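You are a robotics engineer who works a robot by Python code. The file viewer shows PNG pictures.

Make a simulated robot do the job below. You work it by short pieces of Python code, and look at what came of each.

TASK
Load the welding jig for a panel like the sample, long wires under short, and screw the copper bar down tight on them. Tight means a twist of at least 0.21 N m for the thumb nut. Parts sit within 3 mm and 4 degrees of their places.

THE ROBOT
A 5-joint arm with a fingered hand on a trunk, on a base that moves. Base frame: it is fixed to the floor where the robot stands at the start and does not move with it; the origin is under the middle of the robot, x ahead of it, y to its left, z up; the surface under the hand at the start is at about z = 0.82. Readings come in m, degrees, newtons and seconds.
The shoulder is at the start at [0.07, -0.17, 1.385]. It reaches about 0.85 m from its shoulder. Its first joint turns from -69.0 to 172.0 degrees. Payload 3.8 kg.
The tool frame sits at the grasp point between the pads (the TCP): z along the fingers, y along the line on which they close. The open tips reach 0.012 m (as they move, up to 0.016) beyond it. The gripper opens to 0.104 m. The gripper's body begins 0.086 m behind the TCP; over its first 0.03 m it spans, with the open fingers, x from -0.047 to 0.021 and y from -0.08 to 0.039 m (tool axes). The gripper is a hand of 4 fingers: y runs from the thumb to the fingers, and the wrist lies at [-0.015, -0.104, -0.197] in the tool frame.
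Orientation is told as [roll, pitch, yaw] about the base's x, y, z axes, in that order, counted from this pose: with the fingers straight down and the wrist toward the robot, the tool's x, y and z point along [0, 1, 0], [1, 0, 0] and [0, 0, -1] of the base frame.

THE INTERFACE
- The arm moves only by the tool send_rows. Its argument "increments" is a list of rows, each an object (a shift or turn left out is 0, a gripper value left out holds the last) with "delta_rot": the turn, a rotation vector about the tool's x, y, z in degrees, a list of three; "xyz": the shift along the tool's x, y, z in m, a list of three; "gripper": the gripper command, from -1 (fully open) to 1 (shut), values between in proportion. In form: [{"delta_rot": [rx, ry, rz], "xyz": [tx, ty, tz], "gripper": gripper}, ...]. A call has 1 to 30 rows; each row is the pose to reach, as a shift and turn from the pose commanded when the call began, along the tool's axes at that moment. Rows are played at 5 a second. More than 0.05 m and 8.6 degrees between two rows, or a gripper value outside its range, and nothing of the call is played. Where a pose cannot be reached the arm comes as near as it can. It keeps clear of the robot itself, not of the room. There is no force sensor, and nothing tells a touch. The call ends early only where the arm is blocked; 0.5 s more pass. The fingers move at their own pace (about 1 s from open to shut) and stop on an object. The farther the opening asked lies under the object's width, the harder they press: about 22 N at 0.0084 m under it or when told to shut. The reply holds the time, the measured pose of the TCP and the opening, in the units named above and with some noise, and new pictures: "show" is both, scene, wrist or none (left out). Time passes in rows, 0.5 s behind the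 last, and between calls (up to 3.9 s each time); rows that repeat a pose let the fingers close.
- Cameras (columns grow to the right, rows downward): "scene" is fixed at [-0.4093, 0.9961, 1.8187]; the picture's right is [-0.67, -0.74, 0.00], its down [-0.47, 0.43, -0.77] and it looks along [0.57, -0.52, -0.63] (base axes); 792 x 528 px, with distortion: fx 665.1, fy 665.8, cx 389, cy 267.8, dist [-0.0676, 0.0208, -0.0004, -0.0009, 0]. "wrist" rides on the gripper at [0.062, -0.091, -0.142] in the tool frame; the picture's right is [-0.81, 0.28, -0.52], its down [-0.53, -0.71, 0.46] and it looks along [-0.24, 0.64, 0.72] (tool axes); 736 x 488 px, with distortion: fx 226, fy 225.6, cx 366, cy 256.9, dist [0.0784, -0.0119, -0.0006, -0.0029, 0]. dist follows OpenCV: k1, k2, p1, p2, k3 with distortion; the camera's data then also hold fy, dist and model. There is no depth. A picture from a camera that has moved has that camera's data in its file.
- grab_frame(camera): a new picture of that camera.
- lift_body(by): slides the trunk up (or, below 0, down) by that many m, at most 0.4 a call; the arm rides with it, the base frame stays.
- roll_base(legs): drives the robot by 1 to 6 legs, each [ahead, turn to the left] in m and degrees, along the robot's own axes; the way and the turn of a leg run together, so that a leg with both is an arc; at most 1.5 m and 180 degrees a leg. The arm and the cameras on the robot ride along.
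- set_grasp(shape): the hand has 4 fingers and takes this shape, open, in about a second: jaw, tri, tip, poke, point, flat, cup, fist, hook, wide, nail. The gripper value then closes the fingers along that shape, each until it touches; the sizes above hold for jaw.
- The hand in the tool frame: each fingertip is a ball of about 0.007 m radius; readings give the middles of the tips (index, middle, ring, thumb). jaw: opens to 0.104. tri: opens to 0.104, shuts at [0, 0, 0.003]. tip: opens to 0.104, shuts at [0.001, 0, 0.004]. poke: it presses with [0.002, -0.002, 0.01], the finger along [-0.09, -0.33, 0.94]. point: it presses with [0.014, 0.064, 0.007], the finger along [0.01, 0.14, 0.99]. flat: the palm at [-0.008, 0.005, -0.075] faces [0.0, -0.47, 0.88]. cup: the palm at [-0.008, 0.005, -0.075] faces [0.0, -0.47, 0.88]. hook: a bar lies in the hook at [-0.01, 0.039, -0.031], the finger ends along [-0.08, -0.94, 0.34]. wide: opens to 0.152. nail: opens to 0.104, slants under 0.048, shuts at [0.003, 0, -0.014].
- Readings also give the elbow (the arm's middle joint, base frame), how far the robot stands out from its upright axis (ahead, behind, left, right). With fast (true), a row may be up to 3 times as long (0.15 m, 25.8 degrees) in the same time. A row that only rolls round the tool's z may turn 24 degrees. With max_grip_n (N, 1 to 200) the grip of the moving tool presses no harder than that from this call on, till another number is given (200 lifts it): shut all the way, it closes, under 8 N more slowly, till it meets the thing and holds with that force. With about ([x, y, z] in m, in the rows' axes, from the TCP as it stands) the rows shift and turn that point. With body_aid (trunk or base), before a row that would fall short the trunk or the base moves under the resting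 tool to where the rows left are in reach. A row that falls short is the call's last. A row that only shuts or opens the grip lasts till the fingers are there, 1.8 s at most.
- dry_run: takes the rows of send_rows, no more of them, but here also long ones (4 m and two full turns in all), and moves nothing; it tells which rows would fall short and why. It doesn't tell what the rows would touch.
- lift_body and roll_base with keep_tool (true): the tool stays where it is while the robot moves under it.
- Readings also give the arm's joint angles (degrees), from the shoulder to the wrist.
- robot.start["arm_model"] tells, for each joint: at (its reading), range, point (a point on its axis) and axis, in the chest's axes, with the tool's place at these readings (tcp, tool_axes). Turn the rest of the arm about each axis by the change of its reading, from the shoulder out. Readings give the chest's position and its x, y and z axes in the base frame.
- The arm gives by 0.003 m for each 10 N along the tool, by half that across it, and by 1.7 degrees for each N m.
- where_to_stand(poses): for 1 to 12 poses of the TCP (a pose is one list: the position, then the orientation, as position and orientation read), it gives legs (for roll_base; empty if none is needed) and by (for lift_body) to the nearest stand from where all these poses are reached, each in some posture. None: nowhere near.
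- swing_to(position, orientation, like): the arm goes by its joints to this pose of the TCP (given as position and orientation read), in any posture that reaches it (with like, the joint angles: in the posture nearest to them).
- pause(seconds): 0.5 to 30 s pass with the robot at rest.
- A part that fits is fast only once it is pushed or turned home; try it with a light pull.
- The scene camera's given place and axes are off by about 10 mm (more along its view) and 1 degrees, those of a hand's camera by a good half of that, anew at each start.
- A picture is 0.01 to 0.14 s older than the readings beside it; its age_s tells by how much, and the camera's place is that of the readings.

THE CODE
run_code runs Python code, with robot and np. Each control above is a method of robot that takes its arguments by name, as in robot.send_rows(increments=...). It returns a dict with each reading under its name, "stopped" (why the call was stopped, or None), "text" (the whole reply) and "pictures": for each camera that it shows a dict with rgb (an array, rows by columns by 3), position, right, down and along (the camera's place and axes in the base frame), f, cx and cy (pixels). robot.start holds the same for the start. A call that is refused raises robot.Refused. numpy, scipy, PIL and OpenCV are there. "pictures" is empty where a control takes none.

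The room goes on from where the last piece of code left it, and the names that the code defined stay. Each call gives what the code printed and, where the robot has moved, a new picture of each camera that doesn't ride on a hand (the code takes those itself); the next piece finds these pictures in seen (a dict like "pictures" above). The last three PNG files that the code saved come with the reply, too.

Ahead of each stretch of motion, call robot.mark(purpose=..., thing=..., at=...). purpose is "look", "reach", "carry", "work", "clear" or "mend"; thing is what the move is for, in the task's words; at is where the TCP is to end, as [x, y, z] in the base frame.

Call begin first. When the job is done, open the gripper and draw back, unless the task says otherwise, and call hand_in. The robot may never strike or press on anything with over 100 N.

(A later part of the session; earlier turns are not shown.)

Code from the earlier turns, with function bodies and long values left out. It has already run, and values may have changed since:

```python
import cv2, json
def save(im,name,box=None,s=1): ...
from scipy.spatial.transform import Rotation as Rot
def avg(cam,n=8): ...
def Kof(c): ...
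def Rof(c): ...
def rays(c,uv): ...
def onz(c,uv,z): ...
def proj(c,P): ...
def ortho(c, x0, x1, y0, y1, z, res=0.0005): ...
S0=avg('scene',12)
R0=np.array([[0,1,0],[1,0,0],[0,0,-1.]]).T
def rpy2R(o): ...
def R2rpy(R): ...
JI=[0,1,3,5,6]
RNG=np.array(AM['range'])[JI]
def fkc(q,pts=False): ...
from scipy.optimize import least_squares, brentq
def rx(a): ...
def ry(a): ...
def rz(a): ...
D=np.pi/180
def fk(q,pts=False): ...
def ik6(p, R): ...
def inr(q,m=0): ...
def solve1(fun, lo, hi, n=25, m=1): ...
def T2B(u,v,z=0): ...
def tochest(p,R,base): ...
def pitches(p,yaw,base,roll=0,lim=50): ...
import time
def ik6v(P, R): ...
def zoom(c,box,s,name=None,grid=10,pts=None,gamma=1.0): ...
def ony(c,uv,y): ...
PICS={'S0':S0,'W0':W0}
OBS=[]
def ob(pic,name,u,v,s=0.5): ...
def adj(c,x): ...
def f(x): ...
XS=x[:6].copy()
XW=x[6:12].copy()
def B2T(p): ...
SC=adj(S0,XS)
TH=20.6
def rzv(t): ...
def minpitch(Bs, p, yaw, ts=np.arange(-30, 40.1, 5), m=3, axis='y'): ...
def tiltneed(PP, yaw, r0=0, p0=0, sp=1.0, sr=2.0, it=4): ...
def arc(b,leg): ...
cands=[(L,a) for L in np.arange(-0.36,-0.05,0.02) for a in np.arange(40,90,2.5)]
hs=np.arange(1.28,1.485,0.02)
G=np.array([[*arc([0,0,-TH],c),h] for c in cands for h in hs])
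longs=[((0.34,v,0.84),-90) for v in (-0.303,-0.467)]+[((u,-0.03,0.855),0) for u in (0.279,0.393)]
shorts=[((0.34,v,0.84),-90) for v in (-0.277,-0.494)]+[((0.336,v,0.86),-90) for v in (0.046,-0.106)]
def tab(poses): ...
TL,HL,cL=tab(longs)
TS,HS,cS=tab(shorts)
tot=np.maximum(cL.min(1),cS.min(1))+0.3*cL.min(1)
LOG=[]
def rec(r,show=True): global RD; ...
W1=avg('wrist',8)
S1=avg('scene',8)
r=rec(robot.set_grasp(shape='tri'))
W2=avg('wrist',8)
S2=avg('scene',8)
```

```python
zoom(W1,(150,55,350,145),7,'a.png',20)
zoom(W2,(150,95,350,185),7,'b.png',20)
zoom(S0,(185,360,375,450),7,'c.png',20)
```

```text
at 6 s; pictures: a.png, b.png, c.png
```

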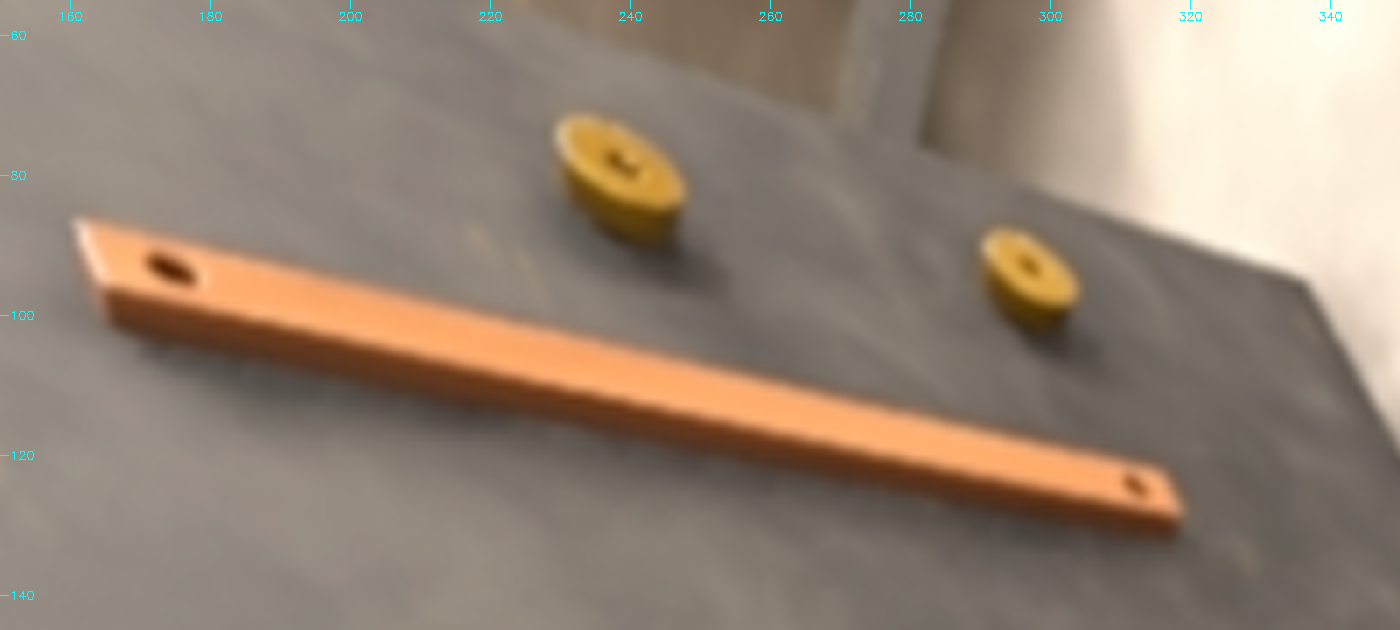

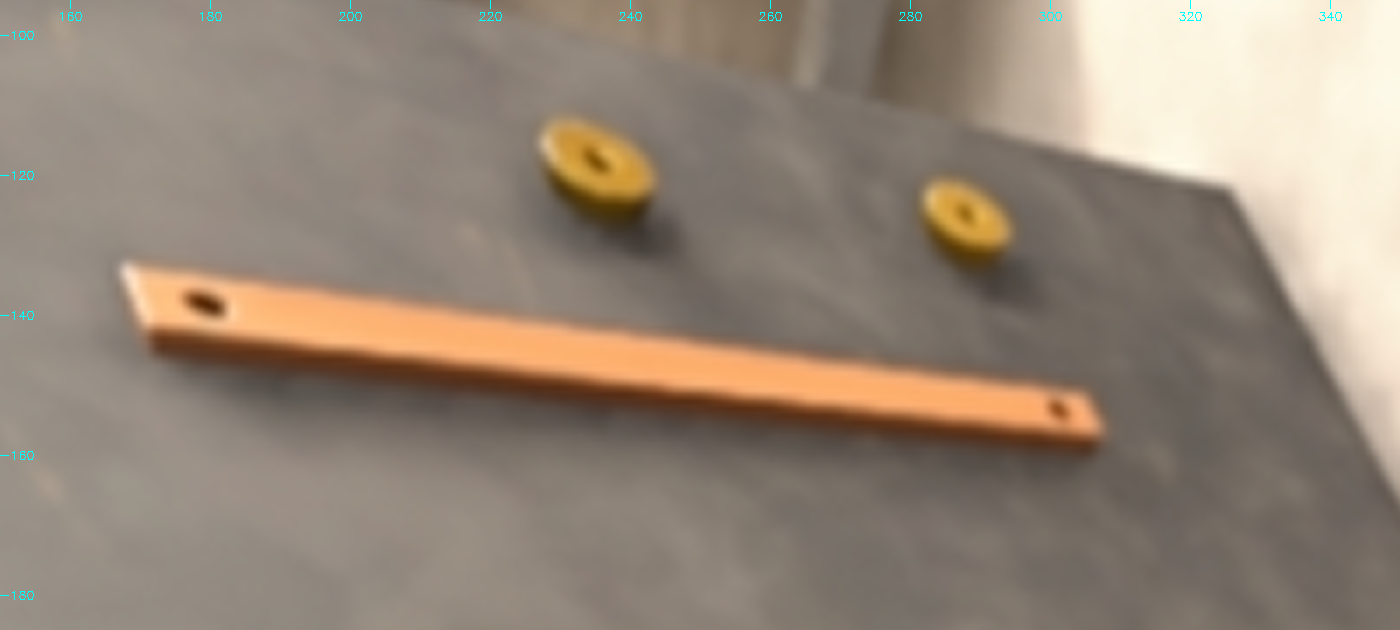

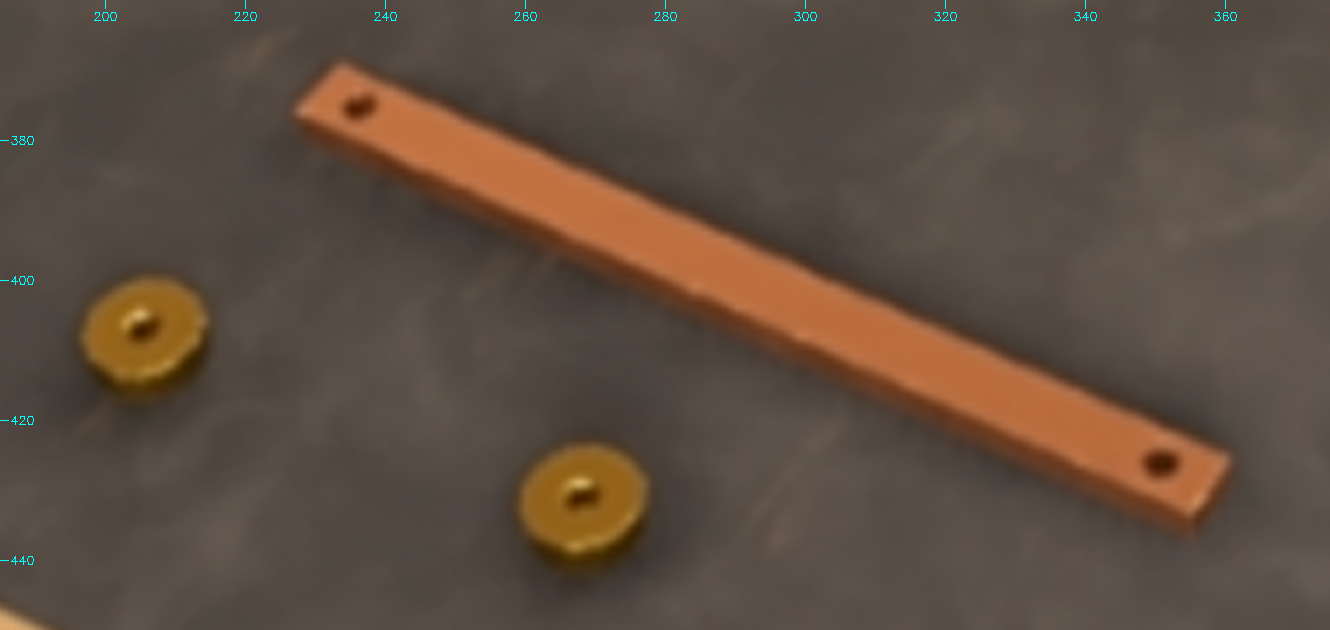

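```python
def obz(pic,box0,s,d,sig=0.5):
    for n,uv in d.items():
        if uv is not None: ob(pic,n,box0[0]+uv[0]/s,box0[1]+uv[1]/s,sig)
def pins(rows):
    return {f'p{i}{j}':uv for j,row in rows.items() for i,uv in enumerate(row)}
obz('W1',(60,240),4.5,pins({4:[(432,458),(647,381),(818,324),(957,277)],3:[(472,622),(689,525),(863,451),(1002,392)],2:[(513,805),(736,683),(909,590),(1048,514)],1:[(559,1002),(785,855),(957,739),(1097,648)],0:[None,(830,1046),(1006,903),(1146,792)]}),0.5)
obz('W2',(60,220),4.5,pins({4:[(466,607),(637,541),(778,488),(898,443)],3:[(497,741),(673,661),(815,597),(935,542)],2:[(533,885),(707,788),(850,710),(971,646)],1:[(566,1036),(744,925),(888,832),(1009,755)],0:[None,(780,1073),(926,964),(1048,875)]}),0.5)
o9=(400-0.444,220-0.444)
obz('S0',o9,9,pins({1:[(955,480),(812,434),(673,393),(537,352)],2:[(903,567),(759,521),(616,478),(477,432)],3:[(845,661),(701,612),(556,564),(414,516)],4:[(788,753),(642,703),(495,657),(352,608)]}),0.5)
obz('S0',o9,9,dict(c11=(48,790),c01=(862,1072),c00=(1262,345),c10=(530,135),k0=(874,192),k1=(478,800),st0=(884,112)),0.7)
obz('W1',(60,240),4.5,dict(c01=(50,260),c11=(1001,66),c10=(1360,940),k1=(677,159),st1=(685,120)),0.7)
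obz('W2',(60,220),4.5,dict(c01=(172,456),c11=(946,254),c10=(1231,996),k1=(664,355),st1=(673,337)),0.7)
obz('W1',(150,55),7,dict(n0=(621,162),n1=(1029,267),h0=(171,269),h1=(1136,485),tc2=(1306,280),b01=(76,217),b00=(103,287),b11=(1166,468),b10=(1186,514)),0.5)
obz('W2',(150,95),7,dict(n0=(597,160),n1=(966,213),h0=(205,303),h1=(1059,409),tc2=(1231,188),b01=(121,263),b00=(148,328),b11=(1087,391),b10=(1105,432)),0.5)
obz('S0',(185,360),7,dict(n0=(583,495),n1=(144,327),h0=(1161,462),h1=(359,105),b01=(1194,516),b00=(1233,459),b11=(293,111),b10=(342,61)),0.4)
ob('S0','tc2',112,408,1.0)
PAR=dict(zt=0.816,zw=0.84,ju=0.336,jv=-0.03,ja=0.0,pu=0.038,pv=0.038,zp=0.85,zpl=0.828,zk=0.86,zst=0.885,sd=0.132,zn=0.828,zb=0.826,ru=0.3405,rv=-0.385,ra=0.0,rp=0.0272,hl=0.108,hs=0.088)
LONG=[1,4,6,7]
def J2B(P,a,b,z):
    c,s=np.cos(P['ja']),np.sin(P['ja']); return T2B(P['ju']+c*a-s*b,P['jv']+s*a+c*b,z)
FREE={}
def point(P,n):
    if n[0]=='p': return J2B(P,(int(n[1])-1.5)*P['pu'],(int(n[2])-2)*P['pv'],P['zp'])
    if n[0]=='k': return J2B(P,0,(2*int(n[1])-1)*P['sd'],P['zk'])
    if n[:2]=='st': return J2B(P,0,(2*int(n[2])-1)*P['sd'],P['zst'])
    z={'w':P['zw'],'s':P['zt']+0.006,'l':P['zt']+0.002,'t':P['zt'],'c':P['zpl'],'n':P['zn'],'h':P['zb'],'b':P['zb']}.get(n[0])
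    if z is None: z=P[n+'.z']
    return np.array([P[n+'.x'],P[n+'.y'],z])
XP={}
def cam(pic):
    c=PICS[pic]
    if pic[0]=='S': return adj(c,XS)
    return adj(adj(c,XP.get(pic,np.zeros(6))),XW)
EXTRA=[]
def bundle(verbose=True):
    global XS,XW
    for pic,n,u,v,s in OBS:
        if n[0] not in 'pk' and n[:2]!='st' and n+'.x' not in PAR:
            z=0.83; p=onz(cam(pic),[(u,v)],z)[0]; PAR[n+'.x'],PAR[n+'.y']=p[:2]
            if n[0] not in 'wsltcnhb': PAR[n+'.z']=z
    keys=[k for k in PAR if k not in ('ru','rv','ra','rp','hl','hs')]; wp=sorted({o[0] for o in OBS if o[0][0]=='W'}); allp=sorted({o[0] for o in OBS})
    by={p:[o for o in OBS if o[0]==p] for p in allp}; uv={p:np.array([o[2:4] for o in by[p]]) for p in allp}; sg={p:np.array([o[4] for o in by[p]])[:,None] for p in allp}
    nm=sorted({o[1] for o in OBS}); ix={p:[nm.index(o[1]) for o in by[p]] for p in allp}
    def f(x,parts=False):
        P=dict(PAR); P.update(zip(keys,x[12+6*len(wp):])); X=np.array([point(P,n) for n in nm])
        r=[x[:3]/0.012,x[3:6]/(1*D),x[6:9]/0.004,x[9:12]/(0.5*D),[(P['zt']-0.82)/0.006]]; pr={}
        for i,p in enumerate(wp): r+= [x[12+6*i:15+6*i]/0.0005,x[15+6*i:18+6*i]/(0.08*D)]
        for p in allp:
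            c=adj(PICS[p],x[:6]) if p[0]=='S' else adj(adj(PICS[p],x[12+6*wp.index(p):18+6*wp.index(p)]),x[6:12])
            pr[p]=proj(c,X[ix[p]])-uv[p]; r.append((pr[p]/sg[p]).ravel())
        for e in EXTRA: r.append(e(P,x))
        return pr if parts else np.concatenate(r)
    x0=np.r_[XS,XW,np.concatenate([XP.get(p,np.zeros(6)) for p in wp]),[PAR[k] for k in keys]]
    sol=least_squares(f,x0,loss='soft_l1',f_scale=2.0,x_scale=0.001); x=sol.x
    XS=x[:6].copy(); XW=x[6:12].copy()
    for i,p in enumerate(wp): XP[p]=x[12+6*i:18+6*i].copy()
    PAR.update(zip(keys,x[12+6*len(wp):])); sd=np.sqrt(np.diag(np.linalg.pinv(sol.jac.T@sol.jac)))
    if verbose:
        print('cost',round(sol.cost,1),len(sol.fun),'XS',XS[:3],XS[3:]/D,'\nXW',XW[:3],XW[3:]/D,'sd',sd[6:9],sd[9:12]/D)
        print({k:(round(float(PAR[k]),4),round(float(sd[12+6*len(wp)+i]),4)) for i,k in enumerate(keys) if '.' not in k})
        pr=f(x,True)
        for p in allp: print(p,'rms',np.sqrt((pr[p]**2).mean()).round(2),(XP[p][:3]*1000).round(1) if p in XP else '',(XP[p][3:]/D).round(2) if p in XP else '',[(o[1],e.round(1).tolist()) for o,e in zip(by[p],pr[p]) if np.abs(e).max()>2.5*o[4]])
t0=time.time(); bundle(); print(time.time()-t0)
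def rackinfo():
    for i in range(9):
        a,b=point(PAR,f'w{i}a'),point(PAR,f'w{i}b'); print(i,B2T((a+b)/2),round(np.linalg.norm(a-b),4),round(np.degrees(np.arctan2(*(a-b)[1::-1])),2))
rackinfo()
for n in ['c00','c01','c10','c11','n0','n1','h0','h1','b00','b01','b10','b11']: print(n,B2T(point(PAR,n)))
print(np.array([robot.grab_frame(camera='wrist')['pictures']['wrist']['position'] for i in range(4)]))
```

```text
cost 35.3 339 XS [-0.0026 -0.0056  0.0114] [-0.2019 -0.6927 -0.0668] 
XW [ 0.0005 -0.0002 -0.0028] [-0.1684 -0.3902 -0.1154] sd [0.0027 0.0033 0.0032] [0.2207 0.2219 0.2446]
{'zt': (0.8148, 0.004), 'zw': (0.8393, 0.004), 'ju': (0.3394, 0.0028), 'jv': (-0.042, 0.0028), 'ja': (-0.0037, 0.0057), 'pu': (0.0384, 0.0003), 'pv': (0.0383, 0.0003), 'zp': (0.8432, 0.0042), 'zpl': (0.824, 0.0043), 'zk': (0.8513, 0.0044), 'zst': (0.8774, 0.0045), 'sd': (0.131, 0.0012), 'zn': (0.8334, 0.0041), 'zb': (0.8269, 0.0041)}
S0 rms 0.26   []
W0 rms 0.25 [-0.  0. -0.] [ 0.   -0.03  0.  ] []
W1 rms 0.29 [-0.2  0.3  0. ] [-0.03 -0.   -0.04] []
W2 rms 0.34 [ 0.2 -0.3 -0. ] [0.03 0.02 0.04] []
7.314281940460205
0 [ 0.3384 -0.279   0.8393] 0.1747 21.13
1 [ 0.3382 -0.3053  0.8393] 0.2146 20.83
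2 [ 0.3378 -0.3322  0.8393] 0.1754 20.7
3 [ 0.3378 -0.3602  0.8393] 0.1753 20.57
4 [ 0.3379 -0.3874  0.8393] 0.2152 20.68
5 [ 0.3379 -0.4137  0.8393] 0.1752 20.77
6 [ 0.338  -0.4411  0.8393] 0.2155 20.66
7 [ 0.3377 -0.4686  0.8393] 0.2148 20.6
8 [ 0.3375 -0.4958  0.8393] 0.1756 20.66
c00 [ 0.234  -0.1928  0.824 ]
c01 [0.2347 0.1088 0.824 ]
c10 [ 0.4438 -0.1911  0.824 ]
c11 [0.4437 0.1087 0.824 ]
n0 [0.5121 0.5218 0.8334]
n1 [0.6481 0.5316 0.8334]
h0 [0.388  0.44   0.8269]
h1 [0.6497 0.4377 0.8269]
b00 [0.3731 0.4292 0.8269]
b01 [0.373  0.4506 0.8269]
b10 [0.6645 0.4269 0.8269]
b11 [0.6656 0.4481 0.8269]
[[0.295  0.0664 1.2586]
 [0.295  0.0664 1.2586]
 [0.295  0.0664 1.2586]
 [0.295  0.0664 1.2586]]
at 6 s; pictures: none, as the robot has not moved
```

```python
def tcp(r=None):
    r=r or RD; return np.array(r['position']),rpy2R(r['orientation'])
def tips(r=None):
    r=r or RD; p,R=tcp(r); return p+np.array(r['fingertips'])@R.T
def q5(r=None): return np.array((r or RD)['joint angles'])[JI]
def drawballs(c,box,s,P,rad=0.007,img=None):
    o=zoom(c,box,s,None,20) if img is None else img
    for p in P:
        d=p-c['position']; d/=np.linalg.norm(d); e1=np.cross(d,[0,0,1.]); e1/=np.linalg.norm(e1); e2=np.cross(d,e1)
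        a=np.linspace(0,2*np.pi,24)[:,None]; uv=(proj(c,p+rad*(np.cos(a)*e1+np.sin(a)*e2))-box[:2])*s
        cv2.polylines(o,[uv.round().astype(np.int32)],True,(0,255,0),1)
    return o
save(drawballs(cam('S2'),(400,110,500,190),10,tips()),'a.png')
save(drawballs(cam('W2'),(300,220,460,420),5,tips()),'b.png')
BASE=np.array([-0.1764,-0.1027,60.1,1.474])
def fkb(q,base=None):
    b=BASE if base is None else base; p,R=fk(q); Rb=rz(b[2]*D); return Rb@p+[b[0],b[1],b[3]],Rb@R
for r in LOG[1:]:
    p,R=fkb(q5(r)); print(p,R2rpy(R),r['position'],r['orientation'])
def Rt(yaw,pitch=0,roll=0): return rz((yaw+TH)*D)@ry(pitch*D)@rx(roll*D)@R0
def wirepose(pw,yaw,off=(0,0,0.002),near=0):
    # pw: the point (base frame) that is to sit at tool point off; wire along tool x; tilt about the wire is solved
    def fun(t):
        R=Rt(yaw,t); return tochest(np.array(pw)-R@np.array(off),R,BASE)
    s=solve1(fun,-45,45,19)
    if not s: return None
    t,q=min(s,key=lambda a:abs(a[0]-near)); R=Rt(yaw,t); return np.array(pw)-R@np.array(off),R,t,q
for i in range(9):
    print(i,[(round(s[2],1),s[3].round().tolist()) for s in [wirepose(T2B(0.338,-0.279-0.0271*i,0.8393+dz),-90) for dz in (0,0.06)]])
for k in range(4):
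    print('L',k,[(round(s[2],1),s[3].round().tolist()) for s in [wirepose(T2B(0.339+(k-1.5)*0.0384,-0.042,0.845+dz),0) for dz in (0,0.06)]])
for k in range(5):
    print('S',k,[(round(s[2],1),s[3].round().tolist()) for s in [wirepose(T2B(0.339,-0.042+(k-2)*0.0384,0.849+dz),-90) for dz in (0,0.06)]])
```

```text
[0.3931 0.1144 1.1177] [ 0.0627 -0.0622 60.1489] [0.3953, 0.1145, 1.1182] [0.0, -0.2, 60.1]
[0.3931 0.1144 1.1177] [ 0.0627 -0.0622 60.1489] [0.3932, 0.1148, 1.1182] [0.0, -0.2, 60.1]
0 [(-1.9, [-1.0, 32.0, 59.0, -82.0, 123.0]), (-6.8, [-5.0, 35.0, 74.0, -96.0, 124.0])]
1 [(-3.8, [-2.0, 33.0, 57.0, -80.0, 123.0]), (-9.0, [-7.0, 37.0, 73.0, -94.0, 124.0])]
2 [(-5.5, [-3.0, 35.0, 54.0, -77.0, 123.0]), (-11.1, [-8.0, 38.0, 70.0, -92.0, 124.0])]
3 [(-7.0, [-3.0, 36.0, 51.0, -75.0, 123.0]), (-13.0, [-9.0, 40.0, 68.0, -90.0, 125.0])]
4 [(-8.3, [-3.0, 37.0, 47.0, -71.0, 122.0]), (-14.8, [-10.0, 41.0, 65.0, -87.0, 125.0])]
5 [(-9.4, [-2.0, 38.0, 42.0, -67.0, 121.0]), (-16.3, [-11.0, 42.0, 61.0, -84.0, 124.0])]
6 [(-10.1, [-1.0, 39.0, 35.0, -63.0, 120.0]), (-17.7, [-11.0, 43.0, 57.0, -81.0, 124.0])]
7 [(-10.1, [2.0, 40.0, 26.0, -56.0, 118.0]), (-18.7, [-11.0, 44.0, 53.0, -77.0, 124.0])]
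Traceback (most recent call last):
  File "code16", line 30, in <module>
    print(i,[(round(s[2],1),s[3].round().tolist()) for s in [wirepose(T2B(0.338,-0.279-0.0271*i,0.8393+dz),-90) for dz in (0,0.06)]])
                    ~^^^
TypeError: 'NoneType' object is not subscriptable
at 6 s; pictures: a.png, b.png
```

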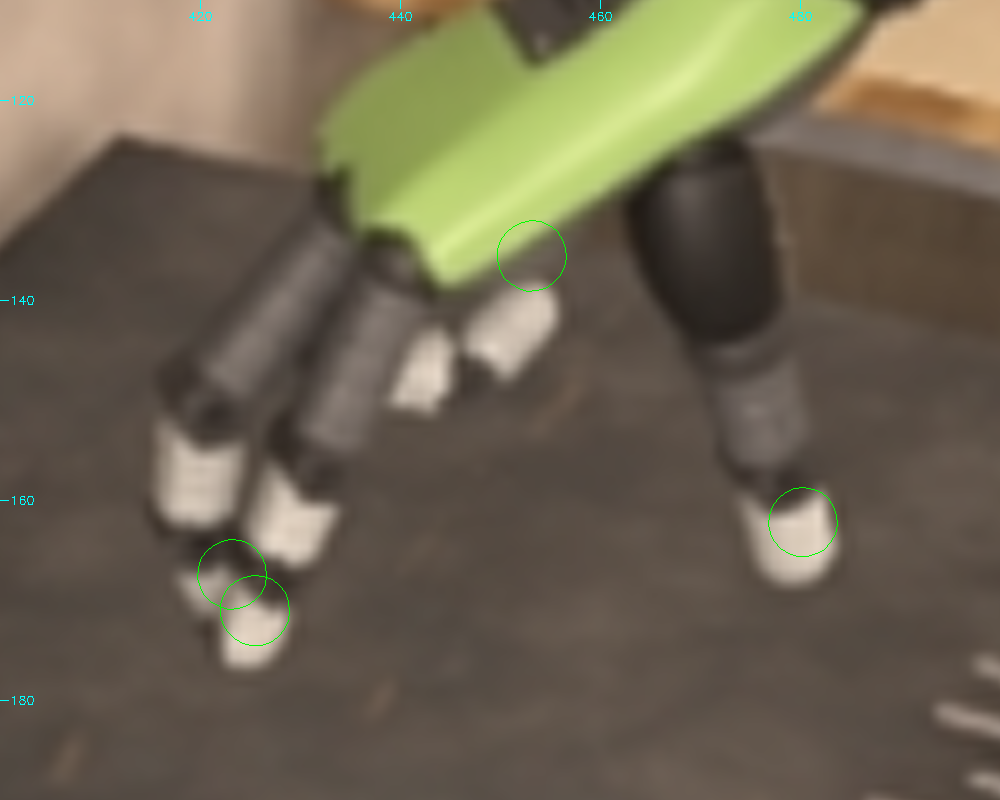

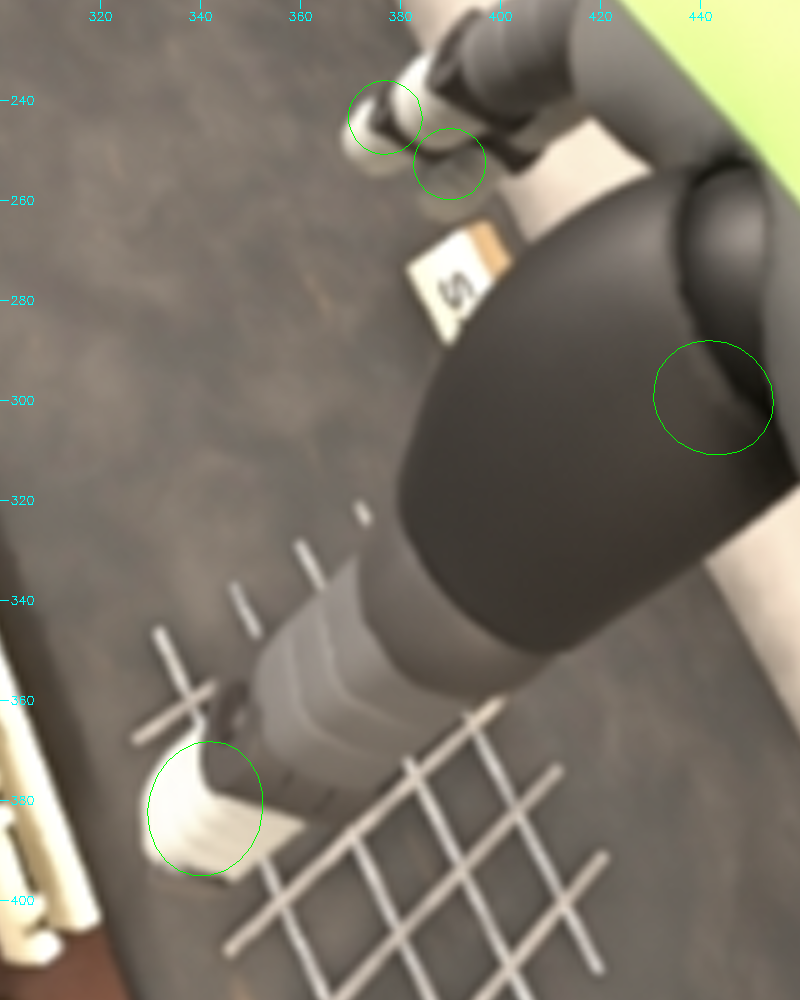

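```python
TIPOBS=[('S2',tips()[3],(479.3,164.8),0.8),('S2',tips()[0],(425.2,173.6),0.8),('W2',tips()[0],(375.5,248),1.5),('W2',tips()[1],(391,256.5),2),('W2',tips()[3],(340,385),3)]
def tipres(P,x):
    return np.concatenate([(proj(adj(PICS[pic],x[:6] if pic[0]=='S' else x[6:12]),X)[0]-uv)/s for pic,X,uv,s in TIPOBS])
EXTRA[:]=[tipres]; bundle(); print(tipres(PAR,np.r_[XS,XW]).round(1))
CMD=(np.array([0.3938,0.1146,1.118]),rpy2R([0,-0.05,60.1]))
def gw(w): return float(np.clip(1-2*w/0.104,-1,1))
def mkrows(path):
    p0,Rc=CMD; rows=[]
    for p,R,g in path:
        row=dict(xyz=(Rc.T@(p-p0)).round(5).tolist(),delta_rot=Rot.from_matrix(Rc.T@R).as_rotvec(degrees=True).round(3).tolist())
        if g is not None: row['gripper']=round(float(g),4)
        rows.append(row)
    return rows
def steps(path):
    ps=[CMD]+[a[:2] for a in path]
    return np.array([[np.linalg.norm(b[0]-a[0]),np.degrees(Rot.from_matrix(a[1].T@b[1]).magnitude())] for a,b in zip(ps[:-1],ps[1:])])
def dry(path):
    r=robot.dry_run(increments=mkrows(path)); print(len(path),'rows, max step',steps(path).max(0),r['text'].split('\n')[0]); return r
def err():
    p,R=tcp(); return (p-CMD[0])*1000,Rot.from_matrix(R@CMD[1].T).as_rotvec(degrees=True)
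def go(path,**kw):
    global CMD
    r=rec(robot.send_rows(increments=mkrows(path),**kw)); CMD=(np.array(path[-1][0]),path[-1][1])
    e=err(); print('  off (mm)',e[0].round(1),'deg',e[1].round(2),'tips',r['fingertips'])
    extra=[l for l in r['text'].split('\n') if l.split(':')[0] not in ('time','position','orientation','gripper_width','shape','fingertips','joint angles','elbow','trunk travel left (down, up)','robot x, y, heading','stands out','chest position','chest axes')]
    if extra: print('  ',extra)
    return r
def qnow():
    c=ik6(*tochest(*CMD,BASE)); return min(c,key=lambda a:np.abs(a[0]-q5()).max())[0]
def resample(poses,dmax=0.04,amax=7.5,ease=(1,1)):
    # poses: dense list of (p,R,..); returns indices spaced within the row limits, eased at both ends
    d=np.array([max(np.linalg.norm(b[0]-a[0])/dmax,np.degrees(Rot.from_matrix(a[1].T@b[1]).magnitude())/amax) for a,b in zip(poses[:-1],poses[1:])]); s=np.r_[0,np.cumsum(d)]
    n=max(1,int(np.ceil(s[-1]*0.999)))
    while True:
        w=np.ones(n)
        for k,fac in enumerate((0.4,0.75)):
            if ease[0] and k<n: w[k]=min(w[k],fac)
            if ease[1] and k<n: w[-1-k]=min(w[-1-k],fac)
        if w.sum()>=s[-1]: break
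        n+=1
    t=np.cumsum(w)/w.sum()*s[-1]
    return np.interp(t,s,np.arange(len(s)))
def qpath(qs,**kw):
    qs=np.array(qs); idx=resample([fkb(q) for q in qs],**kw)
    return [fkb(np.array([np.interp(i,np.arange(len(qs)),qs[:,j]) for j in range(5)])) for i in idx]
hp=wirepose(T2B(0.338,-0.305,0.843+0.06),-90)
qa=qnow(); print(qa,hp[3])
pp=qpath(np.linspace(qa,hp[3],200))
for p,R in pp: print(B2T(p),R2rpy(rz(-TH*D)@R).round())
path=[(p,R,-1+(gw(0.014)+1)*min(1,(i+1)/(len(pp)-3))) for i,(p,R) in enumerate(pp)]
dry(path);
```

```text
cost 38.6 349 XS [ 0.0025 -0.0103  0.0086] [-0.2354 -0.8646 -0.2008] 
XW [ 0.0018 -0.0041 -0.0072] [-0.0813 -0.4416 -0.2645] sd [0.0011 0.0011 0.0016] [0.1835 0.1844 0.136 ]
{'zt': (0.8211, 0.0019), 'zw': (0.8457, 0.0019), 'ju': (0.3384, 0.0011), 'jv': (-0.0404, 0.001), 'ja': (-0.0005, 0.0035), 'pu': (0.0383, 0.0002), 'pv': (0.0381, 0.0002), 'zp': (0.8502, 0.0021), 'zpl': (0.831, 0.0023), 'zk': (0.8584, 0.0026), 'zst': (0.8845, 0.0027), 'sd': (0.1304, 0.0011), 'zn': (0.8401, 0.0021), 'zb': (0.8336, 0.002)}
S0 rms 0.27   []
W0 rms 0.26 [ 0.   0.  -0.1] [ 0.   -0.03  0.  ] []
W1 rms 0.29 [-0.1  0.3 -0.1] [-0.04  0.   -0.04] []
W2 rms 0.33 [ 0.2 -0.3  0. ] [0.02 0.02 0.03] []
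[ 0.7 -0.5 -0.1 -0.5  0.3 -0.3 -1.2  0.  -0.  -0.5]
[-52.9419 121.5484 109.7114 -19.6685 121.5497] [ -6.8404  36.8908  73.4665 -95.3818 124.3266]
[ 0.4209 -0.0365  1.1221] [-0. -2. 37.]
[ 0.4426 -0.0484  1.1301] [-1. -5. 33.]
[ 0.4693 -0.0671  1.1403] [ -1. -10.  27.]
[ 0.4931 -0.0889  1.1496] [ -1. -14.  21.]
[ 0.5136 -0.1134  1.1574] [  0. -17.  14.]
[ 0.5305 -0.1403  1.1633] [  1. -21.   8.]
[ 0.5436 -0.1688  1.1665] [  3. -23.   0.]
[ 0.5526 -0.1985  1.1668] [  5. -25.  -7.]
[ 0.5574 -0.2285  1.1636] [  7. -27. -15.]
[ 0.5578 -0.258   1.1567] [ 10. -28. -23.]
[ 0.5538 -0.286   1.1458] [ 12. -28. -31.]
[ 0.5455 -0.3116  1.1307] [ 13. -27. -39.]
[ 0.533  -0.3338  1.1117] [ 15. -26. -47.]
[ 0.5164 -0.3514  1.0888] [ 15. -24. -54.]
[ 0.4959 -0.3636  1.0627] [ 15. -22. -61.]
[ 0.4719 -0.3692  1.0338] [ 14. -20. -68.]
[ 0.4461 -0.3679  1.0046] [ 12. -17. -73.]
[ 0.4197 -0.3602  0.9769] [ 10. -15. -78.]
[ 0.3934 -0.3471  0.9513] [  7. -13. -83.]
[ 0.3674 -0.3295  0.9281] [  4. -11. -86.]
[ 0.3481 -0.3138  0.9126] [  1. -10. -89.]
[ 0.338  -0.3047  0.905 ] [ -0.  -9. -90.]
22 rows, max step [0.039  7.3207] every row is in reach
at 6 s; pictures: scene
```

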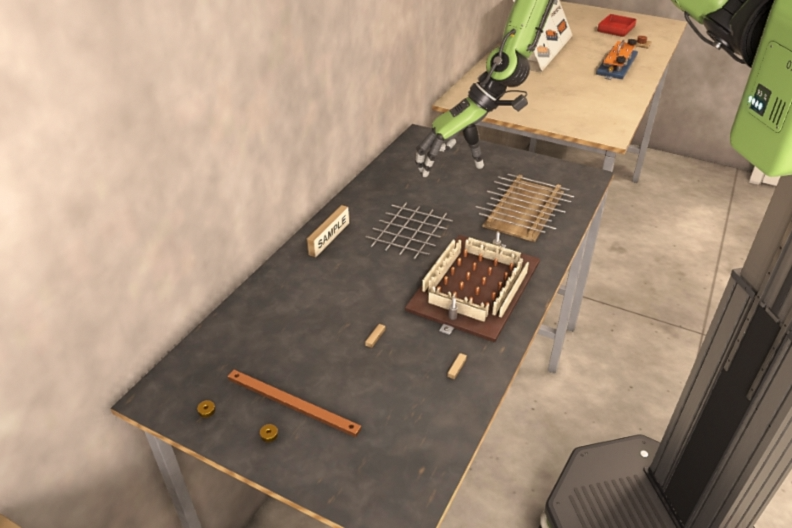

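```python
from scipy.interpolate import CubicSpline
def smoothq(qa,qb,pdes,N=14,wp=1/0.02,wq=1/2.0,wr=1/25.,Rdes=None):
    # joint path from qa to qb whose TCP keeps near pdes(s), s in 0..1
    s=np.linspace(0,1,N+1); Pd=np.array([pdes(t) for t in s]); Ra,Rb=fkb(qa)[1],fkb(qb)[1]
    rv=Rot.from_matrix(Rb@Ra.T).as_rotvec(); Rd=[Rot.from_rotvec(rv*t).as_matrix()@Ra if Rdes is None else Rdes(t) for t in s]
    def f(x):
        Q=np.vstack([qa,x.reshape(-1,5),qb]); F=[fkb(q) for q in Q[1:-1]]
        r=[(np.diff(Q,2,axis=0)*wq).ravel(),((np.array([a[0] for a in F])-Pd[1:-1])*wp).ravel(),
           (Rot.from_matrix(np.array([a[1]@b.T for a,b in zip(F,Rd[1:-1])])).as_rotvec(degrees=True)*wr).ravel(),
           (np.maximum(0,RNG[:,0]+4-Q)+np.maximum(0,Q-RNG[:,1]+4)).ravel()]
        return np.concatenate(r)
    x=least_squares(f,np.linspace(qa,qb,N+1)[1:-1].ravel(),max_nfev=40).x
    return CubicSpline(s,np.vstack([qa,x.reshape(-1,5),qb]))(np.linspace(0,1,200))
def bez(*P):
    P=np.array(P,float)
    def f(t):
        Q=P
        while len(Q)>1: Q=Q[:-1]*(1-t)+Q[1:]*t
        return Q[0]
    return f
def showp(pp):
    for a in pp: print(B2T(a[0]),R2rpy(rz(-TH*D)@a[1]).round(),'' if len(a)<3 else a[2])
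hp=wirepose(T2B(0.338,-0.3045,0.8457+0.055),-90)
qs=smoothq(qa,hp[3],bez(CMD[0],(CMD[0]+hp[0])/2+[0,0,0.03],hp[0]+[0,0,0.09],hp[0]))
pp=qpath(qs); showp(pp); print(qs[::20].round())
path=[(p,R,-1+(gw(0.014)+1)*min(1,(i+1)/(len(pp)-3))) for i,(p,R) in enumerate(pp)]
dry(path);
```

```text
[ 0.4071 -0.0416  1.1124] [ 1. -1. 37.] 
[ 0.4028 -0.0609  1.1021] [ 2. -2. 32.] 
[ 0.396  -0.0857  1.089 ] [ 3. -4. 25.] 
[ 0.3893 -0.1092  1.0768] [ 4. -5. 18.] 
[ 0.3829 -0.1316  1.0655] [ 4. -6. 10.] 
[ 0.377  -0.1529  1.0547] [ 5. -6.  3.] 
[ 0.3716 -0.173   1.0443] [ 5. -7. -4.] 
[ 0.3665 -0.1919  1.034 ] [  5.  -7. -11.] 
[ 0.362  -0.2095  1.0235] [  6.  -8. -18.] 
[ 0.3579 -0.2259  1.0126] [  6.  -8. -25.] 
[ 0.3544 -0.2409  1.0014] [  5.  -8. -33.] 
[ 0.3515 -0.2545  0.9898] [  5.  -8. -40.] 
[ 0.3492 -0.2669  0.9777] [  5.  -8. -47.] 
[ 0.3475 -0.2778  0.9652] [  5.  -8. -54.] 
[ 0.3462 -0.2874  0.9525] [  4.  -8. -61.] 
[ 0.3451 -0.2953  0.9398] [  3.  -8. -68.] 
[ 0.3439 -0.3013  0.9274] [  3.  -8. -75.] 
[ 0.342  -0.3047  0.9155] [  2.  -8. -82.] 
[ 0.3397 -0.305   0.907 ] [  1.  -9. -87.] 
[ 0.338  -0.3042  0.9027] [ -0.  -9. -90.] 
[[-53. 122. 110. -20. 122.]
 [-52. 109. 113. -29. 119.]
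 [-51.  98. 115. -37. 117.]
 [-49.  86. 116. -46. 116.]
 [-46.  76. 116. -55. 115.]
 [-42.  66. 113. -64. 115.]
 [-37.  58. 110. -72. 115.]
 [-31.  51. 103. -79. 116.]
 [-23.  45.  95. -85. 119.]
 [-15.  40.  84. -90. 121.]]
20 rows, max step [0.0288 7.1756] every row is in reach
at 6 s; pictures: scene
```

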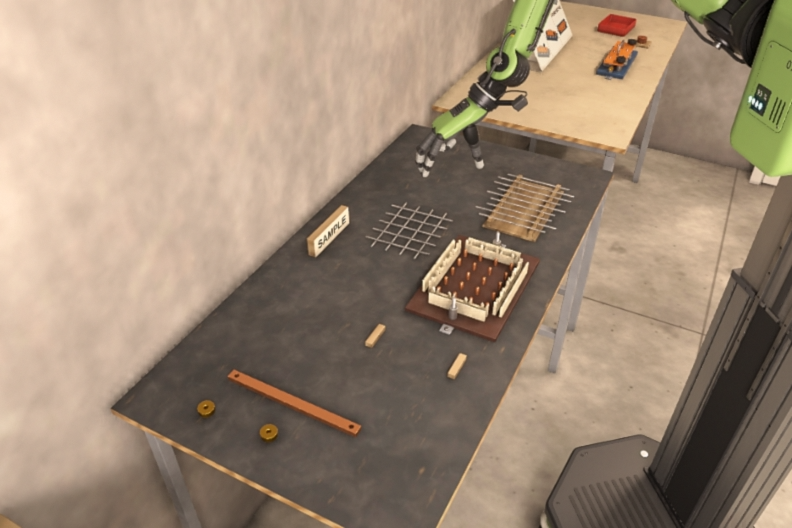

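```python
hp=wirepose(T2B(0.319,-0.3045,0.8457+0.05),-90)
qs=smoothq(qa,hp[3],bez(CMD[0],(CMD[0]+hp[0])/2+[0,0,0.03],hp[0]+[0,0,0.09],hp[0]))
pp=qpath(qs)
path=[(p,R,-1+(gw(0.015)+1)*min(1,(i+1)/(len(pp)-3))) for i,(p,R) in enumerate(pp)]
robot.mark(purpose='reach',thing='long wire',at=T2B(0.319,-0.3045,0.847).tolist())
go(path)
print(hp[3], fkb(q5())[0]-CMD[0])
PICS['W3']=avg('wrist',6); PICS['S3']=avg('scene',6); RDS={'W3':RD}
c=cam('W3'); o=zoom(c,(0,0,736,488),2,None,50,proj(c,[point(PAR,f'w{i}{e}') for i in range(9) for e in 'ab']))
save(drawballs(c,(0,0,736,488),2,tips(),img=o),'a.png')
save(drawballs(cam('S3'),(470,130,590,240),9,tips()),'b.png')
```

```text
stopped: None | t 10.2 pos [0.405, -0.1734, 0.8984] ori [0.1, -9.1, -69.5] w 0.014 q [-10.1, 36.1, 0.0, 76.3, 0.0, -95.4, 126.5] base [-0.1757, -0.1022, 60.3] chest [-0.1777, -0.1012, 1.4739]
  off (mm) [-0.6 -0.9  0.7] deg [-0.01 -0.11 -0.08] tips [[0.0081, 0.0138, 0.0036], [-0.009, 0.0152, 0.0041], [-0.0252, -0.0066, -0.0548], [0.0007, -0.0156, 0.0031]]
   ["joints allow a turn about the tool's z of: [0.0, 0.0]"]
[ -9.7699  36.1013  76.0787 -95.5519 126.2354] [-0.001  -0.001  -0.0006]
at 10 s; pictures: scene, a.png, b.png
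```

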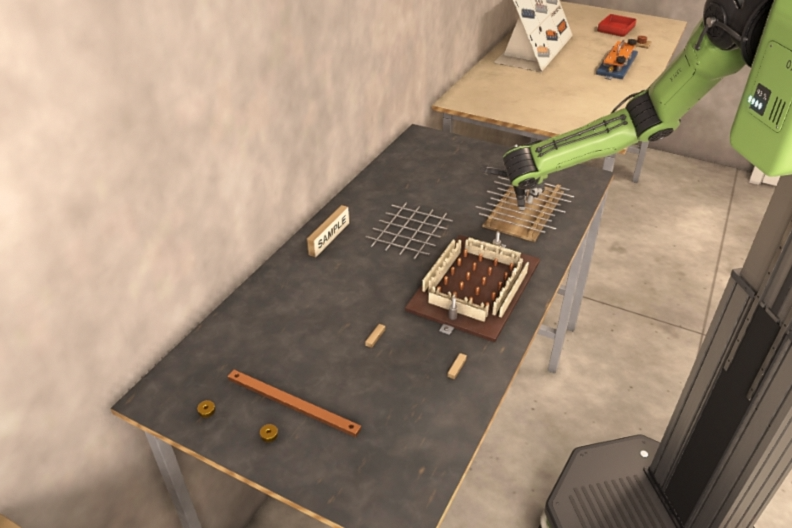

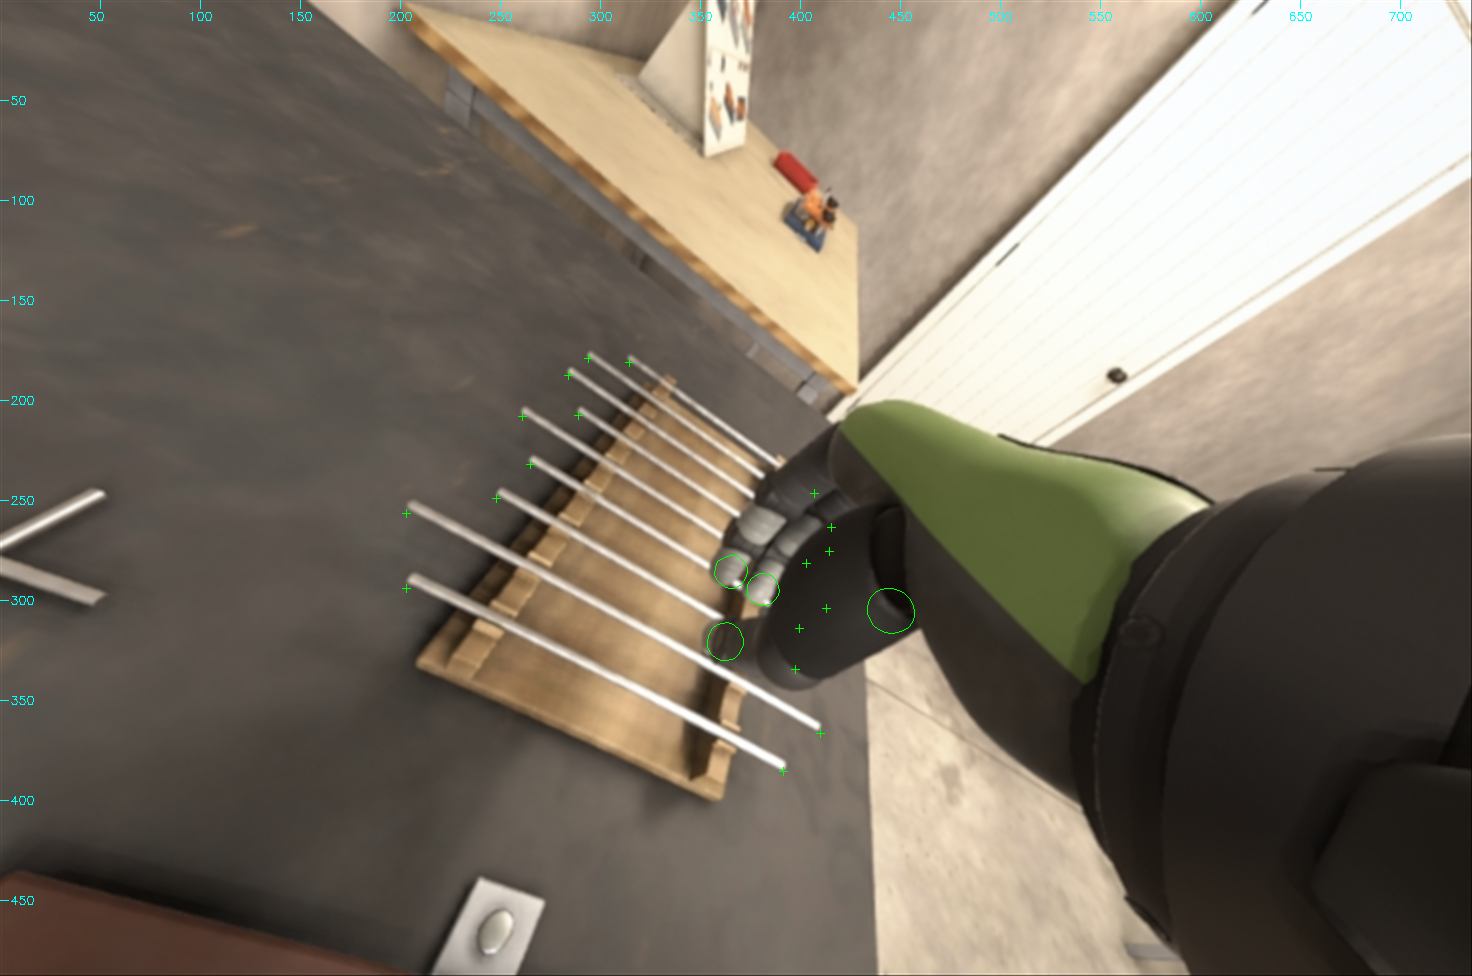

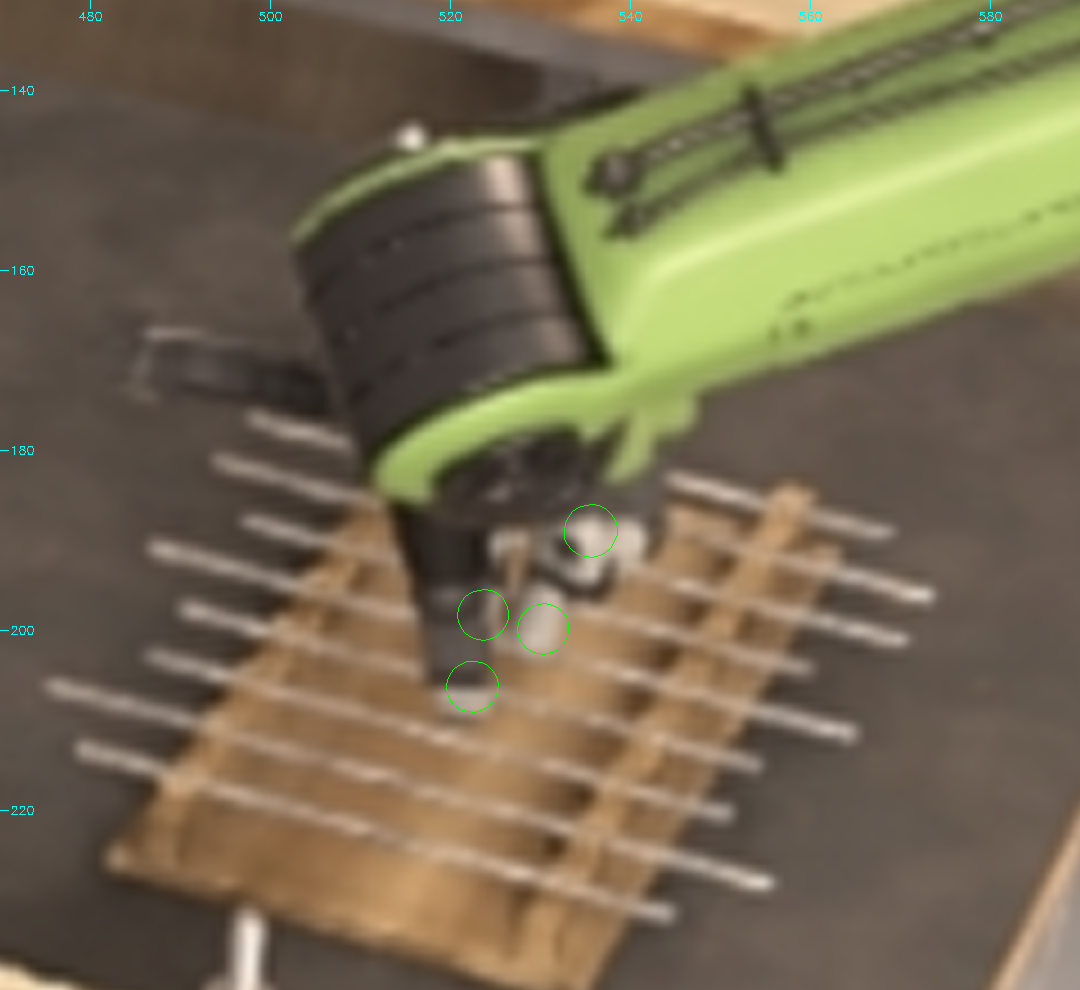

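```python
zoom(PICS['W3'],(195,165,425,405),5,'a.png',20)
zoom(PICS['W3'],(335,245,415,345),12,'b.png',10,gamma=0.6)
zoom(PICS['W3'],(0,220,280,488),4,'c.png',20)
```

```text
at 10 s; pictures: a.png, b.png, c.png
```

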